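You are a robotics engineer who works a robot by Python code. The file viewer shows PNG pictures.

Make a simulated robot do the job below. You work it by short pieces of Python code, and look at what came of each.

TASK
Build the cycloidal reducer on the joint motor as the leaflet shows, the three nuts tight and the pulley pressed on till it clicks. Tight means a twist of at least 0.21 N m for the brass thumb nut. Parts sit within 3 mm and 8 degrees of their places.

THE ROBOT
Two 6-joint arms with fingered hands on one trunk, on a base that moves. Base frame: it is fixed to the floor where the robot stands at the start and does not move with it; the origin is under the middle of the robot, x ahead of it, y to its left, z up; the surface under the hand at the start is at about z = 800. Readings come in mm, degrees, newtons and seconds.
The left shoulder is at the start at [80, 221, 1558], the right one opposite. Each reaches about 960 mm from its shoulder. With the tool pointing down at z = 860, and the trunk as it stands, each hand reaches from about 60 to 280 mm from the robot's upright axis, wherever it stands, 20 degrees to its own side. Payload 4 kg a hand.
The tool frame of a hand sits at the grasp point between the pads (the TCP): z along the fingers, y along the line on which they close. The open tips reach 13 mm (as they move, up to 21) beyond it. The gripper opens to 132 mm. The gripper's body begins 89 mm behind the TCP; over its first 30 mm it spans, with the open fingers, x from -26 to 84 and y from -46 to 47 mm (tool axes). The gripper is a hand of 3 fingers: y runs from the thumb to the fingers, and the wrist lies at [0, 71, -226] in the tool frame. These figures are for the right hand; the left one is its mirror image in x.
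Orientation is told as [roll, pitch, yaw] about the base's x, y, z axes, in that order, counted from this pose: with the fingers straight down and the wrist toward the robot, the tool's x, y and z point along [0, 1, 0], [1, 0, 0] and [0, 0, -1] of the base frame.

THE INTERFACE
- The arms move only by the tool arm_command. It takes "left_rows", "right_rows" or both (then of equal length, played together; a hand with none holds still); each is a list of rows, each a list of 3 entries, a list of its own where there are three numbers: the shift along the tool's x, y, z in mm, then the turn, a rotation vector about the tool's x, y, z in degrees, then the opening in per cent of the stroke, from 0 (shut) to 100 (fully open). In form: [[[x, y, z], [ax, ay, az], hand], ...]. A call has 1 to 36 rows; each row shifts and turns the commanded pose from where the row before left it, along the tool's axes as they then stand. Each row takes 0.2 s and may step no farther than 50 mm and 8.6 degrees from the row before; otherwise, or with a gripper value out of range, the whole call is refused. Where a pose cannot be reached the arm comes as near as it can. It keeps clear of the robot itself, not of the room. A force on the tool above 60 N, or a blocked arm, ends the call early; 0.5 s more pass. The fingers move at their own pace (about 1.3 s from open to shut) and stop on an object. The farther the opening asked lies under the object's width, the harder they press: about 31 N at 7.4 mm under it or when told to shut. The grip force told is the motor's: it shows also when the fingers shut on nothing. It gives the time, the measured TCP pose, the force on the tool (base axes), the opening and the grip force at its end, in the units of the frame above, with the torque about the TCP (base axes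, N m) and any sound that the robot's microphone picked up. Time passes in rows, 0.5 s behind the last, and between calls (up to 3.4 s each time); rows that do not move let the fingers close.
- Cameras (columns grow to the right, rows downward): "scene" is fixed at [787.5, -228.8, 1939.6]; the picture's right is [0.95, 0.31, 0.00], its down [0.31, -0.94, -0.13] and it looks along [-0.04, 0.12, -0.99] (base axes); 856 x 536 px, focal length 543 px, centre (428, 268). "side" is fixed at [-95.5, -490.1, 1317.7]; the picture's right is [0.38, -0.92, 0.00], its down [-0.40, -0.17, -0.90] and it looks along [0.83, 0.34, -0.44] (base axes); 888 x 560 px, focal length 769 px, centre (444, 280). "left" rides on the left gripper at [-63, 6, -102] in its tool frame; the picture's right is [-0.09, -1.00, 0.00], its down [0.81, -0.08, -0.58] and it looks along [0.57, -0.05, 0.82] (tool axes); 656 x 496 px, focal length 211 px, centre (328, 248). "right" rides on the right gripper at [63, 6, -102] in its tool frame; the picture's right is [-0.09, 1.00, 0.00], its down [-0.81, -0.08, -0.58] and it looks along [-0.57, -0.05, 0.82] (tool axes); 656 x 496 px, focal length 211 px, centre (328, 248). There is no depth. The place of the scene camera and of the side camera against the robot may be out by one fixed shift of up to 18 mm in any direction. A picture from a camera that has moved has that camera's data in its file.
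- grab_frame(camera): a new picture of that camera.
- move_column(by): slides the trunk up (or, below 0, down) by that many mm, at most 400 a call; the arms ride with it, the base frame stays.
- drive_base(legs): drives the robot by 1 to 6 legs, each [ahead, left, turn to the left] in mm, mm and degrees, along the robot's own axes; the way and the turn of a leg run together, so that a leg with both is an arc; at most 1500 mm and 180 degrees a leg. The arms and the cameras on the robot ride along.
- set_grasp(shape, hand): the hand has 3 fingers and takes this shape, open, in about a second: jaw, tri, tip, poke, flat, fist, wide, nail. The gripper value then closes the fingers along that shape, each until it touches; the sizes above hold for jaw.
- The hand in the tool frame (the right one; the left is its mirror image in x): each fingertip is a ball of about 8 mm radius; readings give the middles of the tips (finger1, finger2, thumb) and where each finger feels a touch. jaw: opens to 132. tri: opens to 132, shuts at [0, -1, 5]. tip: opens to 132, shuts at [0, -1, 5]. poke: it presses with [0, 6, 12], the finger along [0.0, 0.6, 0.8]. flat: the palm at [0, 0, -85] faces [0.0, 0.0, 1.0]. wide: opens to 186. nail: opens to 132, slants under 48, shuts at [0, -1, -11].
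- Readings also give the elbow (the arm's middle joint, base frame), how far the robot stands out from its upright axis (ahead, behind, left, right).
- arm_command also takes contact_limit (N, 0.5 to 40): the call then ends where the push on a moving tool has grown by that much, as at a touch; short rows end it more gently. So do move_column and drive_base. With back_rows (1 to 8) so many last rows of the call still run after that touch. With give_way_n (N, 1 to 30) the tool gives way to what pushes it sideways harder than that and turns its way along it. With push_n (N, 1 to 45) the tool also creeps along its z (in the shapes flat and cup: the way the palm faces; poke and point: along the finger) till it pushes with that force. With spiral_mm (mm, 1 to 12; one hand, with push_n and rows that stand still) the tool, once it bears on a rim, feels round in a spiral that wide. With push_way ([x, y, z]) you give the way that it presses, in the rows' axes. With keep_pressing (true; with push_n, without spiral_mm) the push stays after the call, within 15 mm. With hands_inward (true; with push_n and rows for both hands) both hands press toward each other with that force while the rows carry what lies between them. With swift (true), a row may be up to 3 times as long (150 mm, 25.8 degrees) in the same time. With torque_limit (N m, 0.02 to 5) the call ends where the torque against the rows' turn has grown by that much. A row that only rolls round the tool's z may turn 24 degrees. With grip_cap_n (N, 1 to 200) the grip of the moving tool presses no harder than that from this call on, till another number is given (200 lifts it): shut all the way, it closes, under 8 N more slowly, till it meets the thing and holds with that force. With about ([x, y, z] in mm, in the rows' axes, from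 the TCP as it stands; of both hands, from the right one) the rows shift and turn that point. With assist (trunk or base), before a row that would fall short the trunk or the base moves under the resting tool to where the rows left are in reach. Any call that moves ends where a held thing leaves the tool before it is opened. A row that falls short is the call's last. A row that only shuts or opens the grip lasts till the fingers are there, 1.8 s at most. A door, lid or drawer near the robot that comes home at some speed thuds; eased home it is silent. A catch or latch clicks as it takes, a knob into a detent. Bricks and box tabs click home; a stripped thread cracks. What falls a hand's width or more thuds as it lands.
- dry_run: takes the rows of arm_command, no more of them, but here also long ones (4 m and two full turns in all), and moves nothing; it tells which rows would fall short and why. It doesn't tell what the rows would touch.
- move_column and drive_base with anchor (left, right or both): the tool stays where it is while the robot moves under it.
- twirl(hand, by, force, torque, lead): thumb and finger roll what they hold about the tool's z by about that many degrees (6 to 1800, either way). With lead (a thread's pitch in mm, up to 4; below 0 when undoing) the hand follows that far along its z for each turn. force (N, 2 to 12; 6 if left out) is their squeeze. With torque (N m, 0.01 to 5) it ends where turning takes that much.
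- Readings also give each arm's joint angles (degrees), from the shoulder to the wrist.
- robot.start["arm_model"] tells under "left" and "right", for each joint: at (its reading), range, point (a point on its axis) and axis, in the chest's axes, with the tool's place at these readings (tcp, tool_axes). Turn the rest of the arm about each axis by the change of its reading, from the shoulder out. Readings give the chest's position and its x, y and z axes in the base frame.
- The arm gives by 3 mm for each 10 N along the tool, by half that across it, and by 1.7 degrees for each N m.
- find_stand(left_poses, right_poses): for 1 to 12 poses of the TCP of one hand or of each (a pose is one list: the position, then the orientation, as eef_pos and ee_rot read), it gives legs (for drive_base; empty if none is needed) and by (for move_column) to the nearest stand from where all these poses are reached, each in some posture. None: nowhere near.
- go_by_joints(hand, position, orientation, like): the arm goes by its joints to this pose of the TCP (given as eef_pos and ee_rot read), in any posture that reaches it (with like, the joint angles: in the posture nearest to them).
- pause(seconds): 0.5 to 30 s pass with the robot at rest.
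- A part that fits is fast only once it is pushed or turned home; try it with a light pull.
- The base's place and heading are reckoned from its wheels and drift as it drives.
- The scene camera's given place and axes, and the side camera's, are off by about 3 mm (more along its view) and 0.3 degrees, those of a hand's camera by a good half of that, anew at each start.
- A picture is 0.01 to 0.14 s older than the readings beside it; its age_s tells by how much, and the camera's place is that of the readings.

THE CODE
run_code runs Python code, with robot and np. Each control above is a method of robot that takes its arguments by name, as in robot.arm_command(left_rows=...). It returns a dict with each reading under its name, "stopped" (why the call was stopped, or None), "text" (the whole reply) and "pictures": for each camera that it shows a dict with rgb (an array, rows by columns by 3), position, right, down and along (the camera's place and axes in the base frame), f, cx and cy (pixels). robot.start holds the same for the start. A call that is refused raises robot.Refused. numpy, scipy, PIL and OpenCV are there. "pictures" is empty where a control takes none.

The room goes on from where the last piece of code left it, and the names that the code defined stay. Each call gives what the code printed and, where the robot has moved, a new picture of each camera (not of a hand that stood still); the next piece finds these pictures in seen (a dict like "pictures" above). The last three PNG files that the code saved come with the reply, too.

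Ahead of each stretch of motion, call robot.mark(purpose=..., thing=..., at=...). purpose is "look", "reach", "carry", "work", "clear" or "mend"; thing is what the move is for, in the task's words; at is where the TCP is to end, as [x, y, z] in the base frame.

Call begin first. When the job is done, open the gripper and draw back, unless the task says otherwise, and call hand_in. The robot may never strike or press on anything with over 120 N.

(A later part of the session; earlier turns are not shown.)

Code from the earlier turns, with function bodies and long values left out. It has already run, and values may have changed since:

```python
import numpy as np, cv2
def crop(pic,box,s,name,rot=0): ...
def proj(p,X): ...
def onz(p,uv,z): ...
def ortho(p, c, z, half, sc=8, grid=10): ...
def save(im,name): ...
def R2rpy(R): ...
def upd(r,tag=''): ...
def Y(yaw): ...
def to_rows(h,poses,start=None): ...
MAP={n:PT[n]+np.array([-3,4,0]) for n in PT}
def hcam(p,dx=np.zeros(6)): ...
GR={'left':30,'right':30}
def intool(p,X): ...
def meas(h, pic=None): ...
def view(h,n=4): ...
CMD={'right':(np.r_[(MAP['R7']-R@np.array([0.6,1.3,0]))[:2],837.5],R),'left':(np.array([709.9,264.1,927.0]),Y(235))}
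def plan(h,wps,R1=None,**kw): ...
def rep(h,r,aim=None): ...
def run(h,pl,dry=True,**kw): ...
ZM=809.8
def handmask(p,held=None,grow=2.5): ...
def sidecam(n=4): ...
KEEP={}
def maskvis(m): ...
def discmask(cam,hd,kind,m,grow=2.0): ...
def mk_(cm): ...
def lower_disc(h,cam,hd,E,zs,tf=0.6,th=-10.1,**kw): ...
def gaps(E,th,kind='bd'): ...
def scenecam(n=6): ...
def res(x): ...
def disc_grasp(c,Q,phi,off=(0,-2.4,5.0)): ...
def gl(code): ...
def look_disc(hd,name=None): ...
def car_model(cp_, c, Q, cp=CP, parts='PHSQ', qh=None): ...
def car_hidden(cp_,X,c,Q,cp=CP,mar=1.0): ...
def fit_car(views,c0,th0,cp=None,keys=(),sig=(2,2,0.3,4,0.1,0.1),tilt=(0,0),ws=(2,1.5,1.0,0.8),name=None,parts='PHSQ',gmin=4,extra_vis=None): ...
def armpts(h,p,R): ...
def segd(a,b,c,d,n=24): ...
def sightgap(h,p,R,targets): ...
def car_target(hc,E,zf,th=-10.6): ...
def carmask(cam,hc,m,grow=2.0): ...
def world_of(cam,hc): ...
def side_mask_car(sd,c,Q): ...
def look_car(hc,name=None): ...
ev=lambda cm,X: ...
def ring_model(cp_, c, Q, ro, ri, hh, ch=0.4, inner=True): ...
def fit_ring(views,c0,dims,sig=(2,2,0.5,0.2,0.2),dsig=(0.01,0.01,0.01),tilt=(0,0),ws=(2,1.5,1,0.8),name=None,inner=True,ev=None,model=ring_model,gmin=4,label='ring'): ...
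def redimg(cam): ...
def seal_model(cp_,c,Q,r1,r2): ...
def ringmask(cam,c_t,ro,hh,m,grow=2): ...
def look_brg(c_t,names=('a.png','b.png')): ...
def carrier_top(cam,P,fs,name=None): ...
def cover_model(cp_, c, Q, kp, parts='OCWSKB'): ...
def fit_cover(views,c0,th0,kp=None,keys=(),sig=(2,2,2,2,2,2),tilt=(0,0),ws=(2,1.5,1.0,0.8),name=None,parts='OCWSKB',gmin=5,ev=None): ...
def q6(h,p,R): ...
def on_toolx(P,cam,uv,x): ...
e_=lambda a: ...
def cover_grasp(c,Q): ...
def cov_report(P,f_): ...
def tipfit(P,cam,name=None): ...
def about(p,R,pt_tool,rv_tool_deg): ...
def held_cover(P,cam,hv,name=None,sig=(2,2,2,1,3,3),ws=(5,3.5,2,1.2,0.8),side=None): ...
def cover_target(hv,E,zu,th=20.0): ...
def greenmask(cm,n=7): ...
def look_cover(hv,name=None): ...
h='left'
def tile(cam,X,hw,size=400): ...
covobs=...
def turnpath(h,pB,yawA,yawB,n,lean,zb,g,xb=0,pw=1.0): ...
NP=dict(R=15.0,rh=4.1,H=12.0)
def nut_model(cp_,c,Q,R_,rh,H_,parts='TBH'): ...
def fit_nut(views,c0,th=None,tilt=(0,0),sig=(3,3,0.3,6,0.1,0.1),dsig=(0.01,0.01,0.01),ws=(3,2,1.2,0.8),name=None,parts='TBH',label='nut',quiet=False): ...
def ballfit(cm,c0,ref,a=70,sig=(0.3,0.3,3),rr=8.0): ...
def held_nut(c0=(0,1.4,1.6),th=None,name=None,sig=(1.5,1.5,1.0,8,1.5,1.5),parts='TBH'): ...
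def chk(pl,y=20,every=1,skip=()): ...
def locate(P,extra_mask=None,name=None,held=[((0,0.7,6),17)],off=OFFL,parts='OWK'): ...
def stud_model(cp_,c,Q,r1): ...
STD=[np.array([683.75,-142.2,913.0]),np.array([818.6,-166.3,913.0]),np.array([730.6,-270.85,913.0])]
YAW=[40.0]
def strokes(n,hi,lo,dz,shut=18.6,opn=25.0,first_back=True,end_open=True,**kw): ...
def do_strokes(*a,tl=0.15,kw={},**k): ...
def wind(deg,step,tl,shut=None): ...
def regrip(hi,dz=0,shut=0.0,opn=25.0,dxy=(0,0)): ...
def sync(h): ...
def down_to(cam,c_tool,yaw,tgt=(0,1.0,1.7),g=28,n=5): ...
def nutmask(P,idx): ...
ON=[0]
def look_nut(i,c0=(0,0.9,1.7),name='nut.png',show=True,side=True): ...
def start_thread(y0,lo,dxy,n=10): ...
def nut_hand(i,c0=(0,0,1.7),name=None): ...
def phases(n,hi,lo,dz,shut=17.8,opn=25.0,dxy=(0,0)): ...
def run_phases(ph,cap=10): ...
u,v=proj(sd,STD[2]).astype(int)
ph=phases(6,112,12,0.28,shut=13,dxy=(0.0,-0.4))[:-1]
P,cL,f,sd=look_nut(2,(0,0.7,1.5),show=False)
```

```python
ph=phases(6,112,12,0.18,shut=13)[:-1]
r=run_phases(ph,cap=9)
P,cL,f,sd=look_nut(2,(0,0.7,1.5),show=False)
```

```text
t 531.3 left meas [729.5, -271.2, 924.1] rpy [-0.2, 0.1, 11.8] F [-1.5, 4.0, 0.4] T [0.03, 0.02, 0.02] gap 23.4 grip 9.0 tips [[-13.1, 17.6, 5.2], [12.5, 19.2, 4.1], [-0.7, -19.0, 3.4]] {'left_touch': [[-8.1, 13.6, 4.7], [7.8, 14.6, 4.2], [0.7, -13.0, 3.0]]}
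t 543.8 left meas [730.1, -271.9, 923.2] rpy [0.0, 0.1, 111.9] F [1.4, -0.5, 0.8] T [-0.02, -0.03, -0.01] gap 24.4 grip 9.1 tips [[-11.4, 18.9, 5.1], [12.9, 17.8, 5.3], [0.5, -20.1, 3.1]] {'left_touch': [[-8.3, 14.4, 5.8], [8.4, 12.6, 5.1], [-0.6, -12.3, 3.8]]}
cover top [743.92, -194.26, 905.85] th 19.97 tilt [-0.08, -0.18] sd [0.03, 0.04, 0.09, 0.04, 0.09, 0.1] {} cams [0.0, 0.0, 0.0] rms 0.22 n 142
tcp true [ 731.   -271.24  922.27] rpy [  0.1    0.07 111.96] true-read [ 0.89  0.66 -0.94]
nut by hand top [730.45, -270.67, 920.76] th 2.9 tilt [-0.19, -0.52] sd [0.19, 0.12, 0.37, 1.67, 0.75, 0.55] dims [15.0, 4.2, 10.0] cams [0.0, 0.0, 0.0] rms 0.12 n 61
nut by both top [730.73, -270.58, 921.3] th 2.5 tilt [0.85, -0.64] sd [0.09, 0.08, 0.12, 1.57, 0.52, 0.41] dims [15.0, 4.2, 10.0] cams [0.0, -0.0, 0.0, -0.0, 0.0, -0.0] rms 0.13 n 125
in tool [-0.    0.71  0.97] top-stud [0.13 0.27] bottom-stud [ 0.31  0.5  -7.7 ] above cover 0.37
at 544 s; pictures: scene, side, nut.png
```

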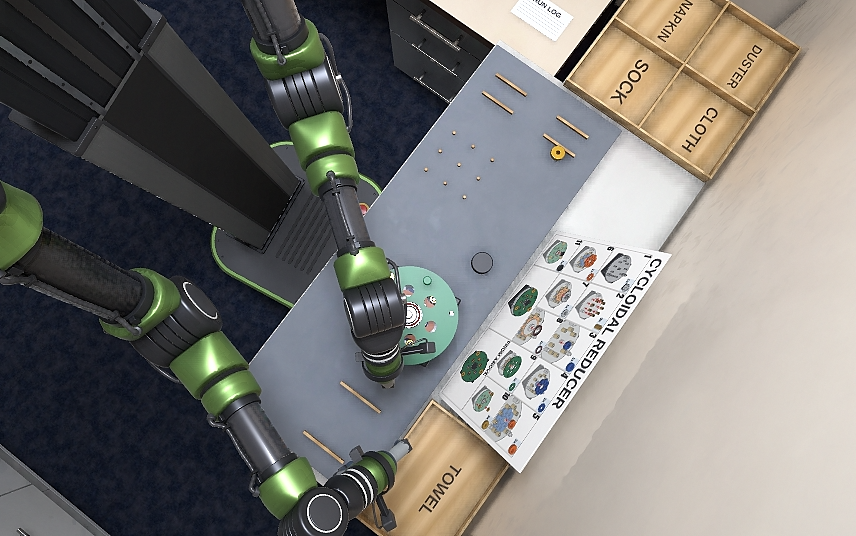

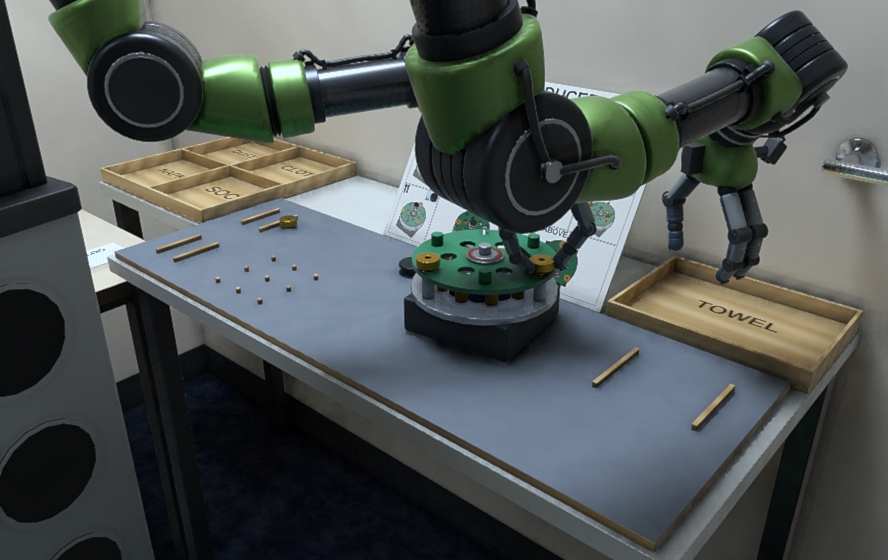

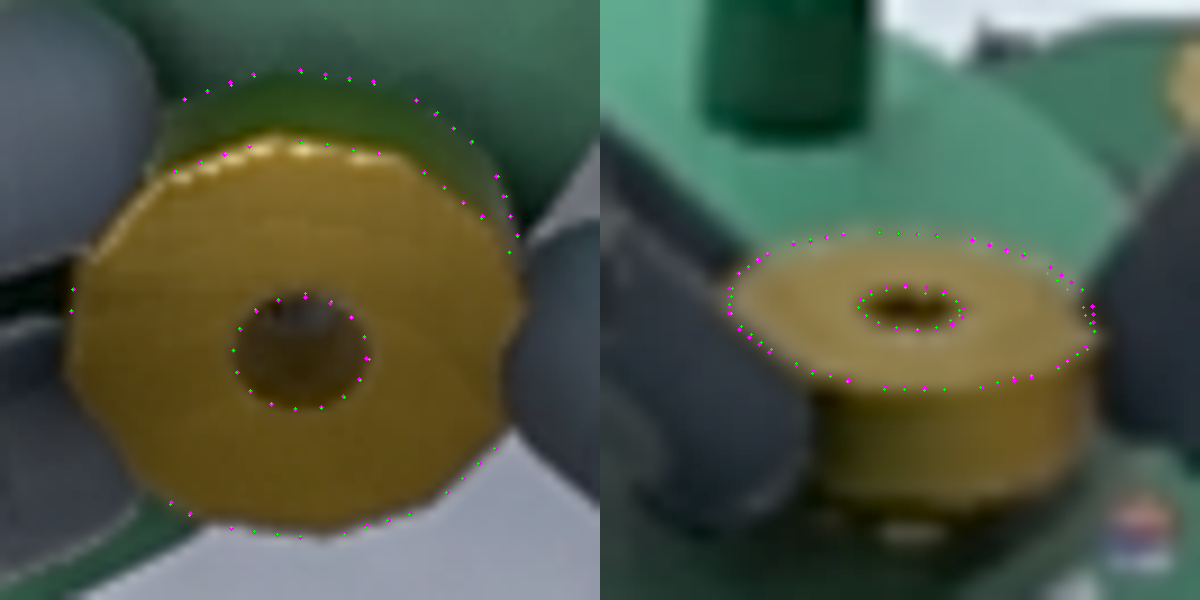

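```python
def tighten(lo,step,tl,first=False):
    n=int((YAW[0]-lo)//step); rows=([[[0,0,0],[0,0,0],0]] if first else [])+[[[0,0,0],[0,0,float(step)],0]]*n
    r=upd(robot.arm_command(left_rows=rows,torque_limit=tl,grip_cap_n=200)); rep(h,r); GR[h]=0
    YAW[0]=YAW[0]-n*step if not r.get('stopped') else R2rpy(meas(h)[1])[2]; return r
r=tighten(12,6.25,0.26,first=True)
if not r.get('stopped') and r['left_wrist_torque'][2]<0.27:
    r=regrip(105,dz=0.0); T0=r['left_wrist_torque'][2]
    P,cL,f=nut_hand(2)
    r=tighten(15,4,float(np.clip(0.28-T0,0.2,0.33)))
P,cL,f=nut_hand(2,name='nut.png'); print(YAW)
```

```text
t 547.8 left meas [728.6, -271.4, 924.2] rpy [-0.1, 0.2, 11.6] F [-3.8, -0.6, 0.4] T [0.01, -0.06, 0.1] gap 23.0 grip 31.2 tips [[-12.5, 16.6, 4.5], [11.5, 17.6, 3.3], [-0.1, -18.3, 3.2]] {'left_touch': [[-7.7, 13.8, 5.0], [9.1, 12.8, 3.2], [-1.2, -12.5, 2.5]]}
t 551.5 left meas [728.8, -271.9, 923.9] rpy [0.1, 0.2, 104.5] F [-0.2, -0.9, 0.2] T [0.04, -0.01, -0.03] gap 22.2 grip 22.0 tips [[-11.7, 18.9, 4.8], [12.2, 17.4, 4.6], [0.0, -18.3, 2.5]] {'left_mean force': [-0.01, 0.2, 0.21], 'left_touch': [[-8.6, 14.0, 4.8], [7.7, 11.5, 4.6], [-1.2, -12.8, 2.9]], 'right_mean force': [0.1, 0.06, 0.19]}
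cover top [743.82, -194.12, 906.49] th 19.85 tilt [-0.06, -0.34] sd [0.03, 0.04, 0.07, 0.04, 0.06, 0.08] {} cams [0.0, 0.0, -0.0] rms 0.21 n 156
tcp true [ 729.99 -271.45  922.42] rpy [  0.33   0.08 104.63] true-read [ 1.21  0.49 -1.5 ]
nut on its stud top [730.6, -270.85, 920.75] th -3.4 tilt [-0.03, -0.02] sd [0.02, 0.02, 0.11, 1.9, 0.28, 0.27] dims [15.0, 4.2, 10.0] cams [0.0, -0.0, 0.0] rms 0.15 n 59
in tool [-0.75  0.43  1.67] above cover -0.18 th 26.6
t 556.2 left meas [728.1, -272.2, 923.3] rpy [0.1, 0.3, 59.2] F [-2.8, 0.3, 0.1] T [0.04, -0.01, 0.19] gap 22.3 grip 30.6 tips [[-12.6, 17.4, 5.8], [12.8, 14.7, 3.7], [0.4, -17.9, 1.8]] STOP stopped in row 13 (left hand): the torque grew by the amount asked; the commanded pose is now the measured one {'left_touch': [[-8.6, 12.9, 5.3], [7.8, 11.4, 4.3], [-0.7, -12.0, 2.7]], 'stopped in row 13 (left hand)': 'the torque grew by the amount asked; the commanded pose is now the measured one'}
cover top [744.0, -194.98, 906.28] th 19.96 tilt [-0.04, 0.22] sd [0.04, 0.05, 0.06, 0.05, 0.06, 0.05] {} cams [0.0, 0.0, 0.0] rms 0.16 n 183
tcp true [ 728.82 -270.82  921.86] rpy [-0.18  0.17 59.28] true-read [ 0.71  1.39 -1.42]
nut on its stud top [730.6, -270.85, 921.22] th 23.6 tilt [-0.0, -0.04] sd [0.02, 0.02, 0.12, 1.89, 0.29, 0.28] dims [15.0, 4.2, 10.0] cams [-0.0, -0.0, -0.0] rms 0.15 n 50
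in tool [-1.54  0.88  0.65] above cover 0.29 th 23.6
[np.float64(59.212171189628314)]
at 556 s; pictures: scene, left, side, nut.png
```

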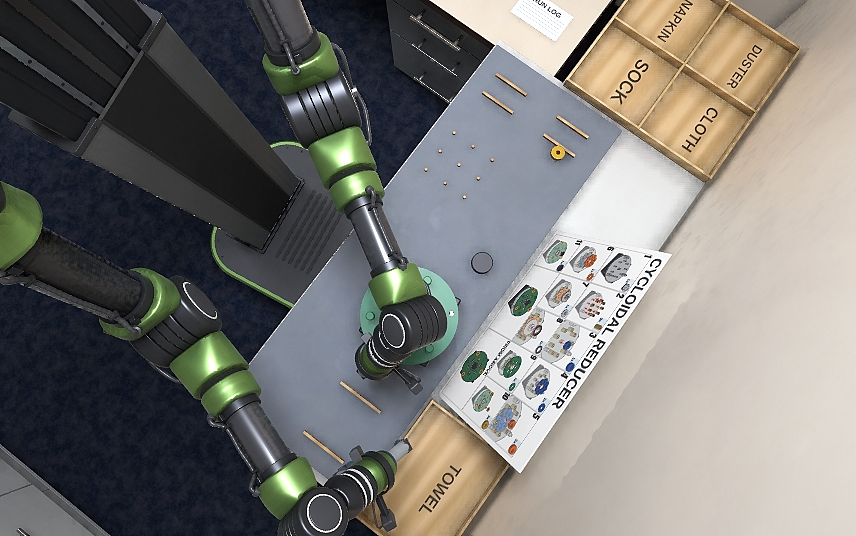

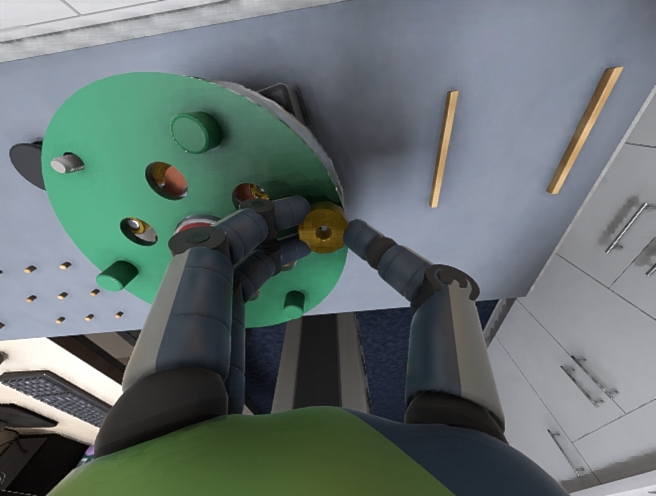

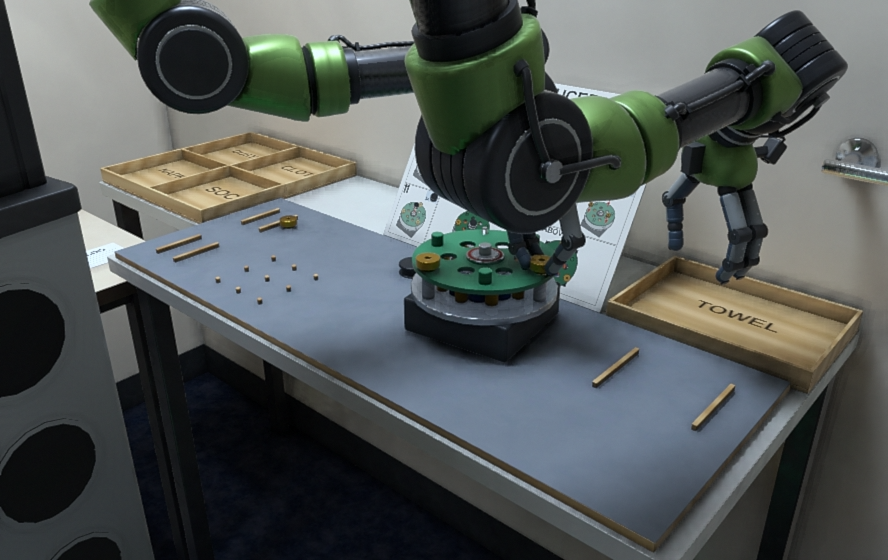

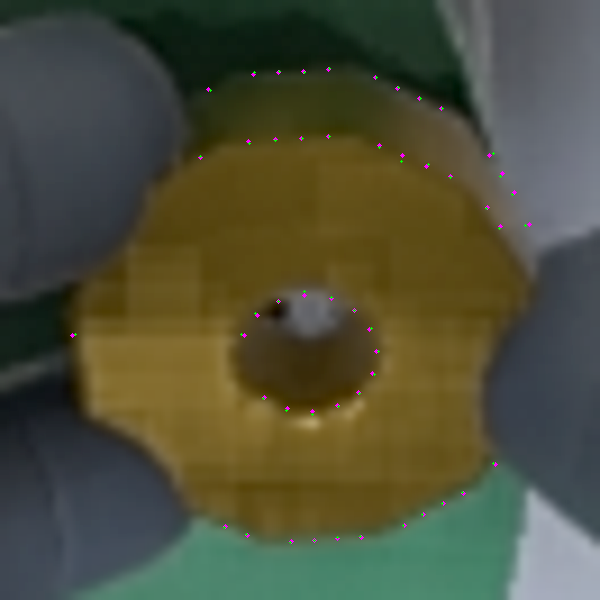

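```python
r=wind(12,2,0.15)
P,cL,f=nut_hand(2,name='nut.png'); print(YAW)
```

```text
t 557.5 left meas [727.9, -271.2, 922.7] rpy [0.1, 0.2, 54.1] F [-2.6, 1.8, -0.1] T [0.03, -0.02, 0.25] gap 22.3 grip 30.9 tips [[-12.6, 17.4, 5.8], [12.8, 14.7, 3.7], [0.4, -17.9, 1.8]] STOP stopped in row 4 (left hand): the torque grew by the amount asked; the commanded pose is now the measured one {'left_touch': [[-8.2, 14.6, 5.3], [8.1, 11.2, 4.2], [-0.9, -11.4, 2.1]], 'stopped in row 4 (left hand)': 'the torque grew by the amount asked; the commanded pose is now the measured one'}
cover top [744.1, -194.28, 905.91] th 20.06 tilt [0.04, 0.16] sd [0.04, 0.05, 0.06, 0.05, 0.07, 0.05] {} cams [0.0, 0.0, 0.0] rms 0.15 n 168
tcp true [ 728.41 -270.51  921.74] rpy [-0.17  0.14 54.08] true-read [ 0.49  0.74 -0.92]
nut on its stud top [730.6, -270.85, 921.26] th 20.4 tilt [0.01, -0.02] sd [0.02, 0.02, 0.12, 1.93, 0.29, 0.28] dims [15.0, 4.2, 10.0] cams [-0.0, -0.0, -0.0] rms 0.18 n 50
in tool [-1.97  1.01  0.47] above cover 0.33 th 20.4
[np.float64(54.12020801208577)]
at 558 s; pictures: scene, left, side, nut.png
```

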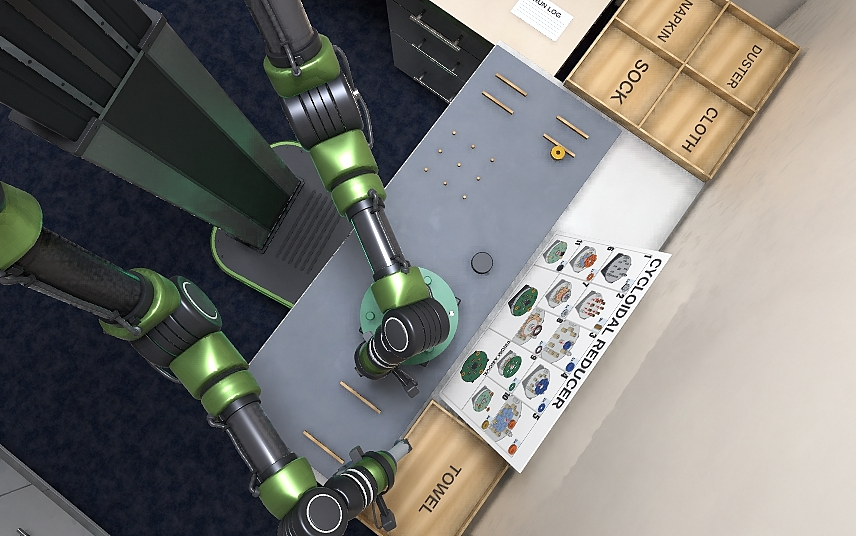

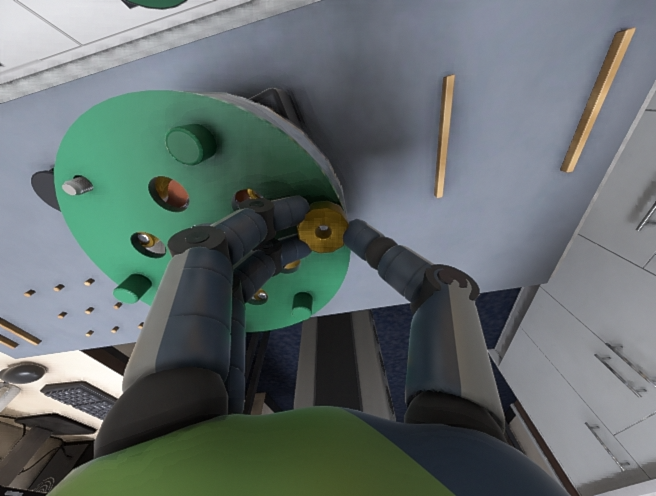

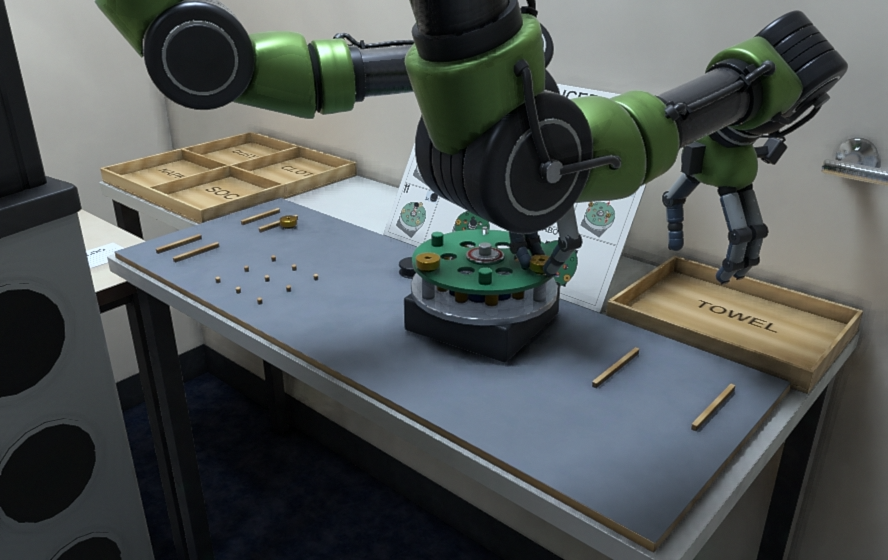

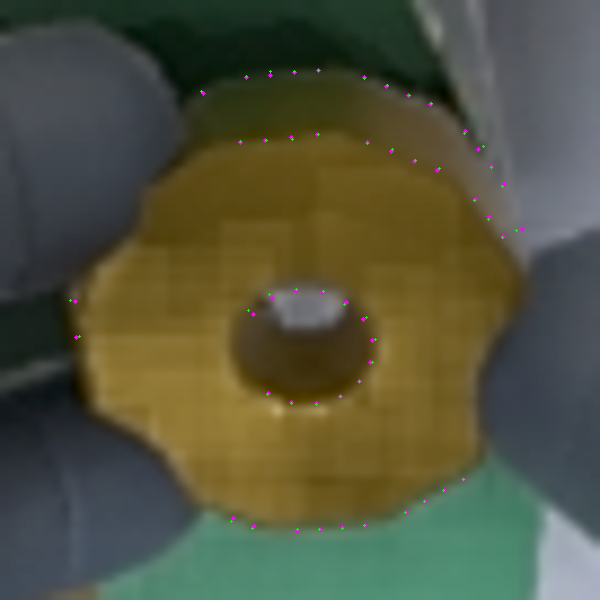

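```python
ON.append(2); sync(h); p0,R1=CMD[h]
covobs.append((STD[2][:2],15,ZM,921.2,'nut2'))
nCt=MAP['nC'].copy()
pH=np.r_[nCt[:2]+[-1.0,-1.5],853]
GR[h]=28.0
pl=plan(h,[p0+[0,0,42],[800,-90,955],pH+[-8,-22,22],pH],Y(175),g=26,fillet=[28,120,22],n=21,rot_win=(0.14,0.97))
pl=([(p0,R1,28.0)]+pl[0],pl[1])
chk(pl,y=28,skip=('nut2',))
print(robot.dry_run(left_rows=to_rows(h,*pl))['text'][:300])
im=ortho(KEEP['scene_cover2'],(930,232),817,45,sc=10,grid=10); save(im,'nC.png')
```

```text
[728.0, -271.0, 923.0] [-38.0, 25.0, 66.0, 40.0, -83.0, 100.0] step 0 0.0 mg 32 g 28 0 cover
[728.0, -271.0, 926.0] [-38.0, 25.0, 67.0, 40.0, -84.0, 101.0] step 4 0.0 mg 31 g 28 4 cover
[728.0, -271.0, 937.0] [-38.0, 25.0, 69.0, 39.0, -85.0, 102.0] step 11 0.0 mg 30 g 28 15 cover
[730.0, -266.0, 953.0] [-37.0, 24.0, 72.0, 39.0, -88.0, 103.0] step 17 0.2 mg 27 g 28 28 shaft
[738.0, -246.0, 962.0] [-36.0, 22.0, 77.0, 39.0, -88.0, 107.0] step 23 4.1 mg 27 g 27 25 shaft
[748.0, -220.0, 962.0] [-33.0, 19.0, 81.0, 38.0, -88.0, 109.0] step 28 5.2 mg 27 g 27 22 shaft
[760.0, -191.0, 960.0] [-30.0, 16.0, 85.0, 38.0, -87.0, 112.0] step 32 6.1 mg 28 g 27 25 shaft
[773.0, -158.0, 958.0] [-26.0, 14.0, 89.0, 37.0, -86.0, 115.0] step 35 6.8 mg 29 g 27 21 knob
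[787.0, -123.0, 954.0] [-22.0, 11.0, 92.0, 36.0, -84.0, 118.0] step 38 7.5 mg 31 g 27 28 knob
[802.0, -86.0, 948.0] [-17.0, 9.0, 93.0, 35.0, -82.0, 121.0] step 40 8.0 mg 33 g 27 28 cover
[817.0, -48.0, 941.0] [-13.0, 7.0, 94.0, 34.0, -79.0, 123.0] step 41 8.3 mg 36 g 27 46 cover
[833.0, -11.0, 932.0] [-8.0, 6.0, 95.0, 32.0, -76.0, 126.0] step 42 8.6 mg 39 g 27 83 cover
[848.0, 26.0, 923.0] [-3.0, 5.0, 94.0, 31.0, -73.0, 129.0] step 41 8.7 mg 42 g 26 84 pul
[863.0, 62.0, 914.0] [1.0, 5.0, 92.0, 29.0, -69.0, 132.0] step 40 8.6 mg 40 g 26 95 pul
[877.0, 96.0, 904.0] [5.0, 6.0, 90.0, 27.0, -66.0, 135.0] step 38 8.4 mg 37 g 26 99 
[890.0, 128.0, 896.0] [8.0, 6.0, 88.0, 25.0, -62.0, 139.0] step 35 8.1 mg 33 g 26 87 nC
[902.0, 157.0, 888.0] [11.0, 7.0, 85.0, 23.0, -59.0, 144.0] step 32 7.7 mg 28 g 26 64 nC
[913.0, 182.0, 881.0] [13.0, 9.0, 82.0, 20.0, -56.0, 148.0] step 28 7.1 mg 24 g 26 46 nC
[921.0, 202.0, 873.0] [15.0, 10.0, 80.0, 17.0, -53.0, 153.0] step 23 6.3 mg 19 g 26 33 nC
[926.0, 215.0, 863.0] [16.0, 11.0, 77.0, 14.0, -50.0, 158.0] step 17 5.5 mg 14 g 26 23 nC
[929.0, 223.0, 856.0] [16.0, 11.0, 75.0, 11.0, -47.0, 163.0] step 11 4.4 mg 9 g 26 16 nC
[930.0, 226.0, 853.0] [16.0, 12.0, 74.0, 10.0, -47.0, 165.0] step 4 1.4 mg 7 g 26 14 nC
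every row is in reach
left fingertips at the last pose, as now bent (base frame): [[918.0, 236.0, 846.0], [918.0, 212.0, 847.0], [952.0, 221.0, 849.0]]
at 558 s; pictures: scene, side, nC.png
```

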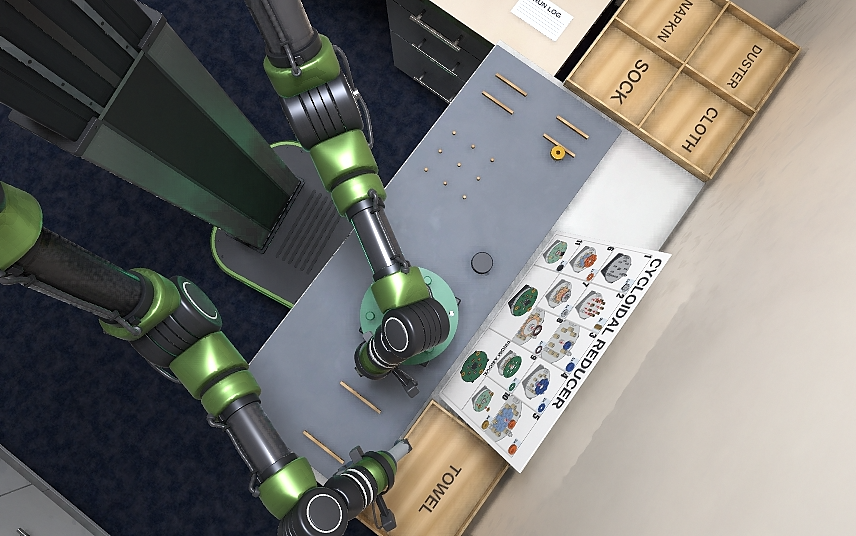

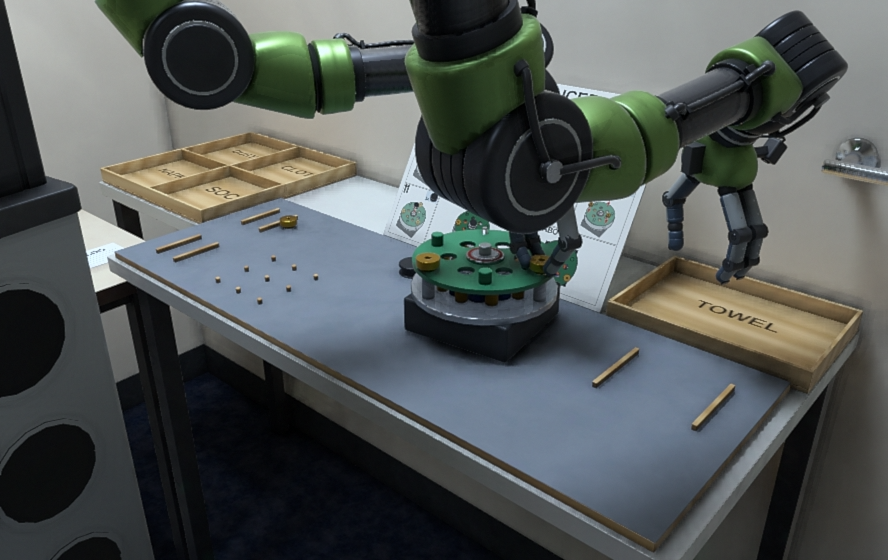

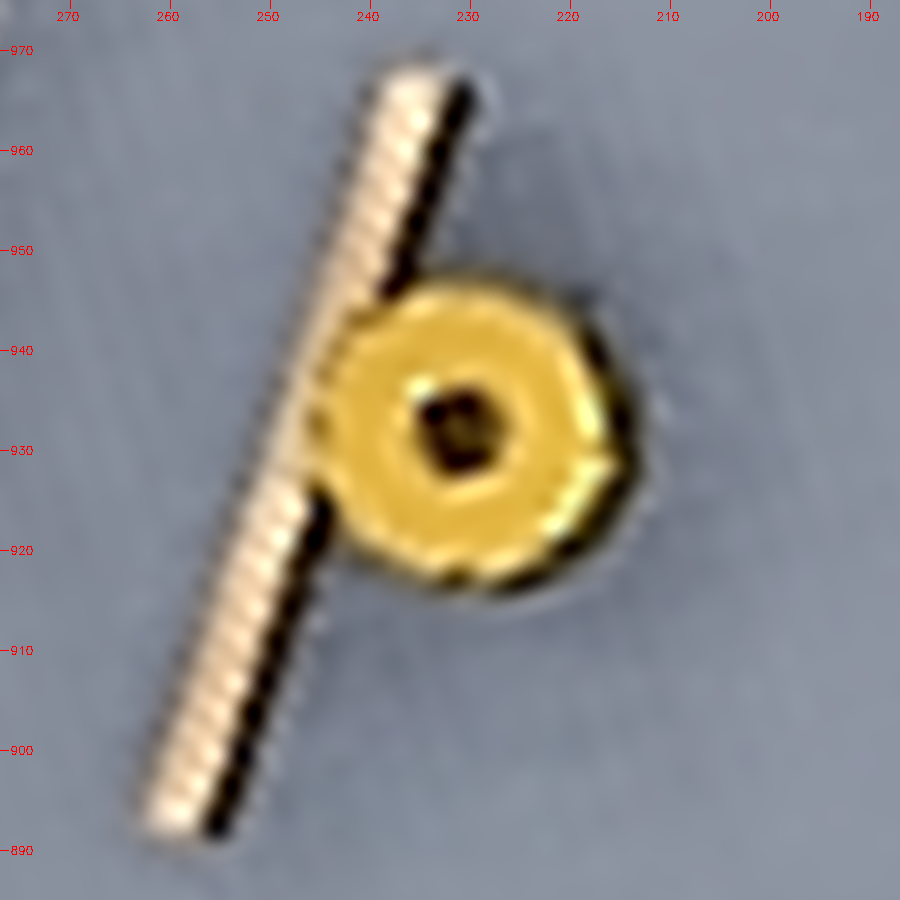

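```python
GR[h]=28.0
pl=plan(h,[p0+[0,0,42],[800,-90,955],pH+[-8,-22,22],pH],Y(175),g=26,fillet=[28,120,22],n=22,rot_win=(0.13,0.97))
pl=([(p0,R1,28.0)]+pl[0],pl[1])
robot.mark(purpose='reach',thing='brass thumb nut',at=[float(nCt[0]),float(nCt[1]),828.0])
r=run(h,pl,grip_cap_n=8)
P=view(h); KEEP['nC0']=P; cam=hcam(P); cam['tcp']=P['tcp']
fC=fit_nut([(cam,handmask(P,None,1),0.001)],nCt+[0.5,-1,1.5],None,sig=(3,3,0.01,4,0.1,0.1),label='nC',parts='TBH',name='nC.png')
print('in tool',intool(cam,fC['c']))
NP.update(R=14.55); f2=fit_nut([(cam,handmask(P,None,1),0.001)],fC['c'],fC['th'],sig=(3,3,3,4,0.1,0.1),label='nC bright face',parts='TH'); NP.update(R=15.0)
print('in tool (by size)',intool(cam,f2['c']))
sd=sidecam(8); sc=scenecam(8); KEEP['side_n2']=sd; KEEP['scene_n2']=sc
fs=fit_nut([(KEEP['side_cover2'],None,0.001,'TH'),(KEEP['scene_cover2'],None,0.001,'')],nCt,fC['th'],sig=(1,1,1,1,0.1,0.1),ws=(1.5,1,0.8),label='nC fixed cams')
t,R=cam['tcp']; off=fs['c']-fC['c']; print('fixed-read',off)
tb=t+R@np.array([0,P['tips'][2][1],4.1])+off
x,sx,im=ballfit(sd,tb,R@np.array([1,0.5,0.6]),45,sig=(0.4,0.4,3)); print(x,sx); save(im,'ball.png')
crop(P,(200,100,460,360),4,'hand.png')
```

```text
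t 564.3 left meas [932.1, 221.9, 850.3] rpy [0.4, 0.3, 174.4] meas-aim [2.4, -3.7, -2.7] F [0.4, -0.3, 0.9] T [-0.02, 0.03, -0.01] gap 35.5 grip 0.1 tips [[-12.3, 25.4, 5.5], [12.2, 26.3, 4.9], [0.5, -25.7, 3.6]] 
nC top [930.5, 226.89, 827.58] th 15.1 tilt [0.02, -0.0] sd [0.05, 0.06, 0.01, 1.37, 0.1, 0.1] dims [15.0, 4.2, 10.0] cams [0.0, -0.0, 0.0] rms 0.14 n 90
in tool [-4.982  2.172 22.711]
nC bright face top [930.6, 227.85, 829.39] th 15.3 tilt [0.01, -0.01] sd [0.06, 0.21, 0.45, 1.62, 0.1, 0.1] dims [14.55, 4.2, 10.0] cams [-0.0, -0.0, -0.0] rms 0.14 n 64
in tool (by size) [-5.928  2.162 20.897]
nC fixed cams top [930.83, 227.66, 825.0] th 15.1 tilt [0.01, -0.01] sd [0.33, 0.32, 0.23, 0.99, 0.1, 0.1] dims [15.0, 4.2, 10.0] cams [0.0, 0.0, 0.0, -0.0, -0.0, -0.0] rms 0.18 n 84
fixed-read [ 0.327  0.769 -2.577]
[ 0.138 -0.222 -1.496] [0.373 0.336 0.399]
at 564 s; pictures: scene, left, side, nC.png, ball.png, hand.png
```

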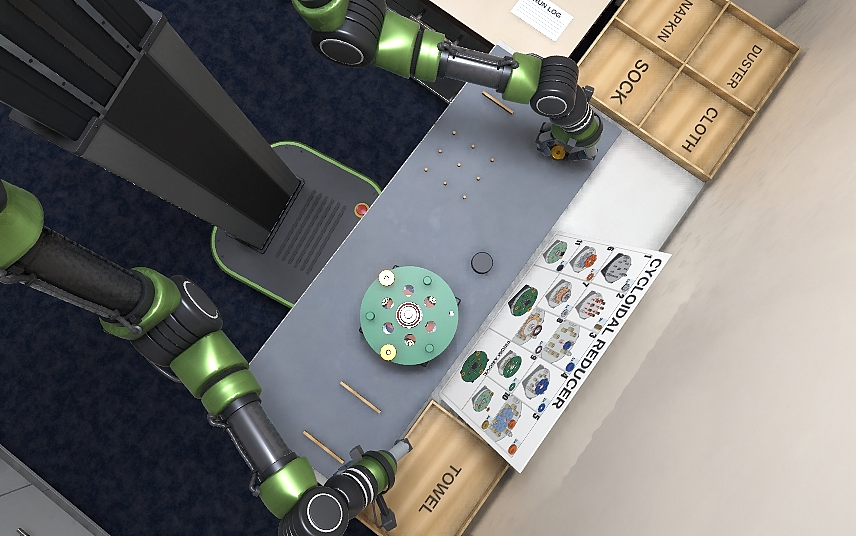

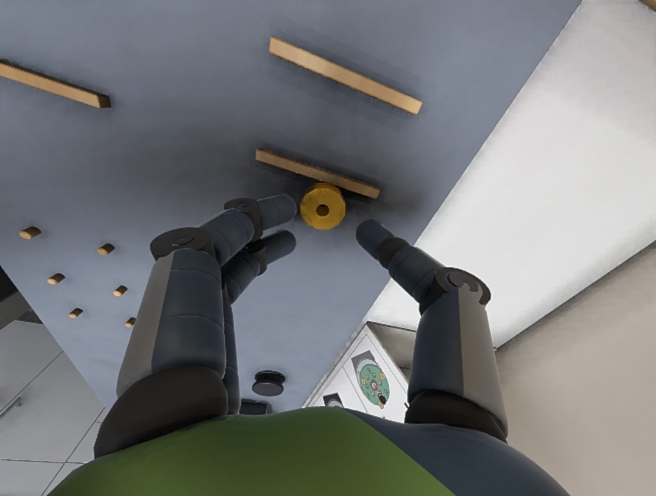

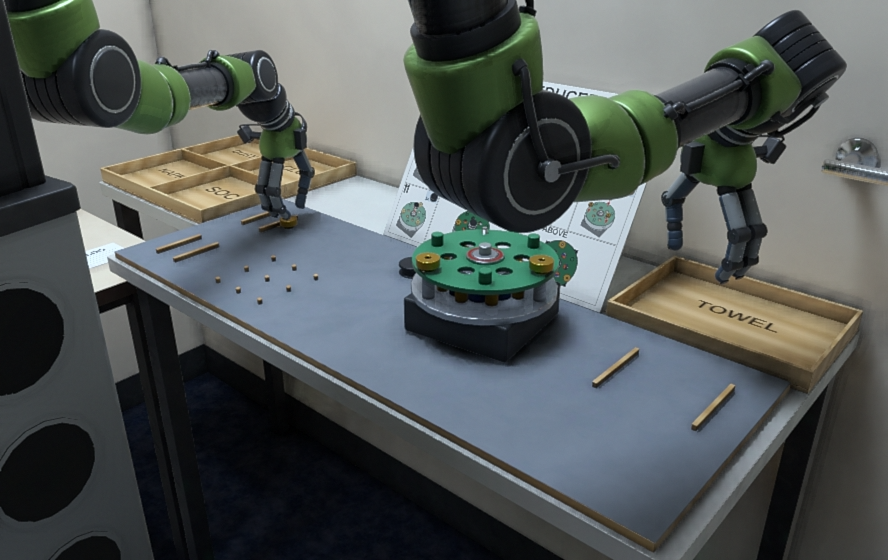

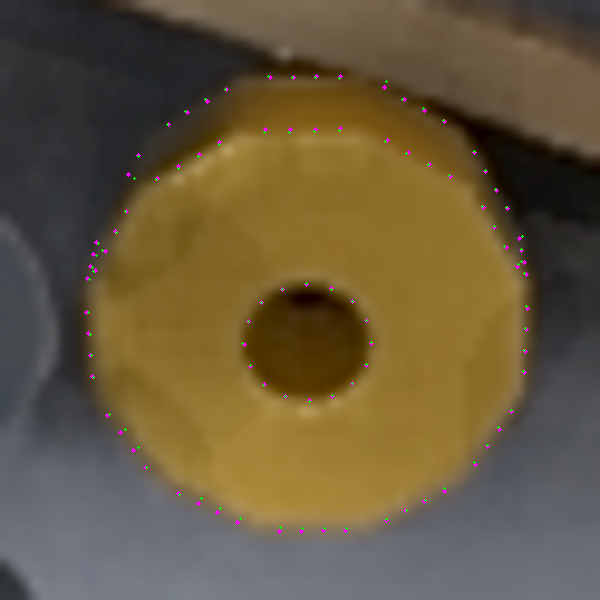

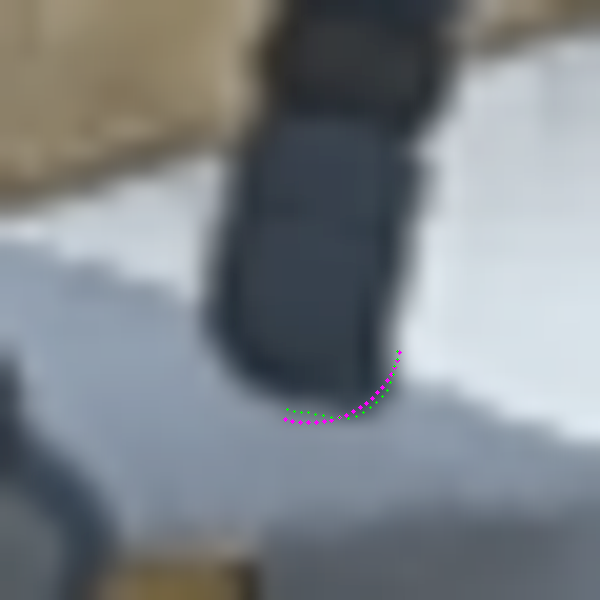

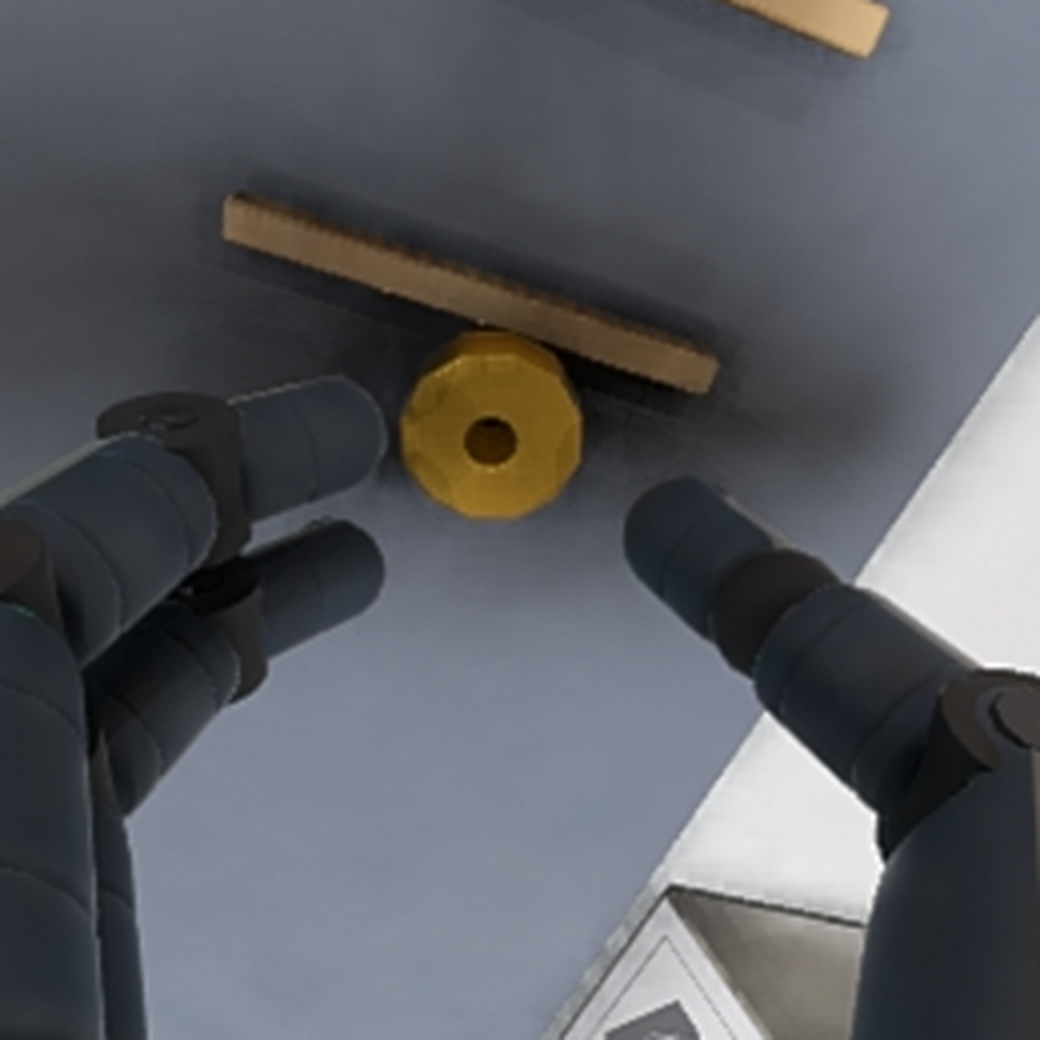

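```python
for uv in [(256,160.2),(376.5,198.3)]: print(uv,np.round(intool(cam,onz(cam,np.array(uv,float),fC['c'][2]-9))-intool(cam,fC['c']),1))
pl,p1=down_to(cam,(-5.0,2.2,22.6),175,tgt=(-1.2,1.0,1.8),g=26,n=6)
robot.mark(purpose='reach',thing='brass thumb nut',at=[float(v) for v in p1])
r=run(h,pl,contact_limit=4)
P=view(h); cam1=hcam(P); cam1['tcp']=P['tcp']
f1=fit_nut([(cam1,handmask(P,None,1),0.001)],fC['c'],15,sig=(3,3,0.01,4,0.1,0.1),label='nC',parts='TBH')
print('in tool',intool(cam1,f1['c']))
f3=fit_nut([(cam1,handmask(P,None,1),0.001)],f1['c'],f1['th'],sig=(3,3,3,4,0.1,0.1),label='nC',parts='TBH')
print('in tool (by size)',intool(cam1,f3['c']))
crop(P,(230,140,430,340),5,'hand.png')
```

```text
(256, 160.2) [-24.9  42.1   8.6]
(376.5, 198.3) [ -7.8 -35.1   9.1]
t 565.9 left meas [932.8, 226.8, 830.4] rpy [-0.2, -0.2, 175.0] meas-aim [3.9, -2.6, -1.8] F [0.1, -0.3, 0.3] T [-0.02, -0.01, 0.0] gap 35.5 grip 0.1 tips [[-12.3, 25.4, 5.5], [12.2, 26.3, 4.9], [0.5, -25.7, 3.6]] 
nC top [930.74, 227.7, 827.58] th 15.7 tilt [0.02, -0.0] sd [0.05, 0.05, 0.01, 1.22, 0.1, 0.1] dims [15.0, 4.2, 10.0] cams [-0.0, -0.0, 0.0] rms 0.13 n 91
in tool [-0.726  2.153  2.818]
nC top [930.74, 227.39, 826.94] th 15.6 tilt [0.01, -0.0] sd [0.05, 0.16, 0.29, 1.23, 0.1, 0.1] dims [15.0, 4.2, 10.0] cams [-0.0, 0.0, 0.0] rms 0.13 n 92
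in tool (by size) [-0.41   2.123  3.459]
at 566 s; pictures: scene, left, side, hand.png
```

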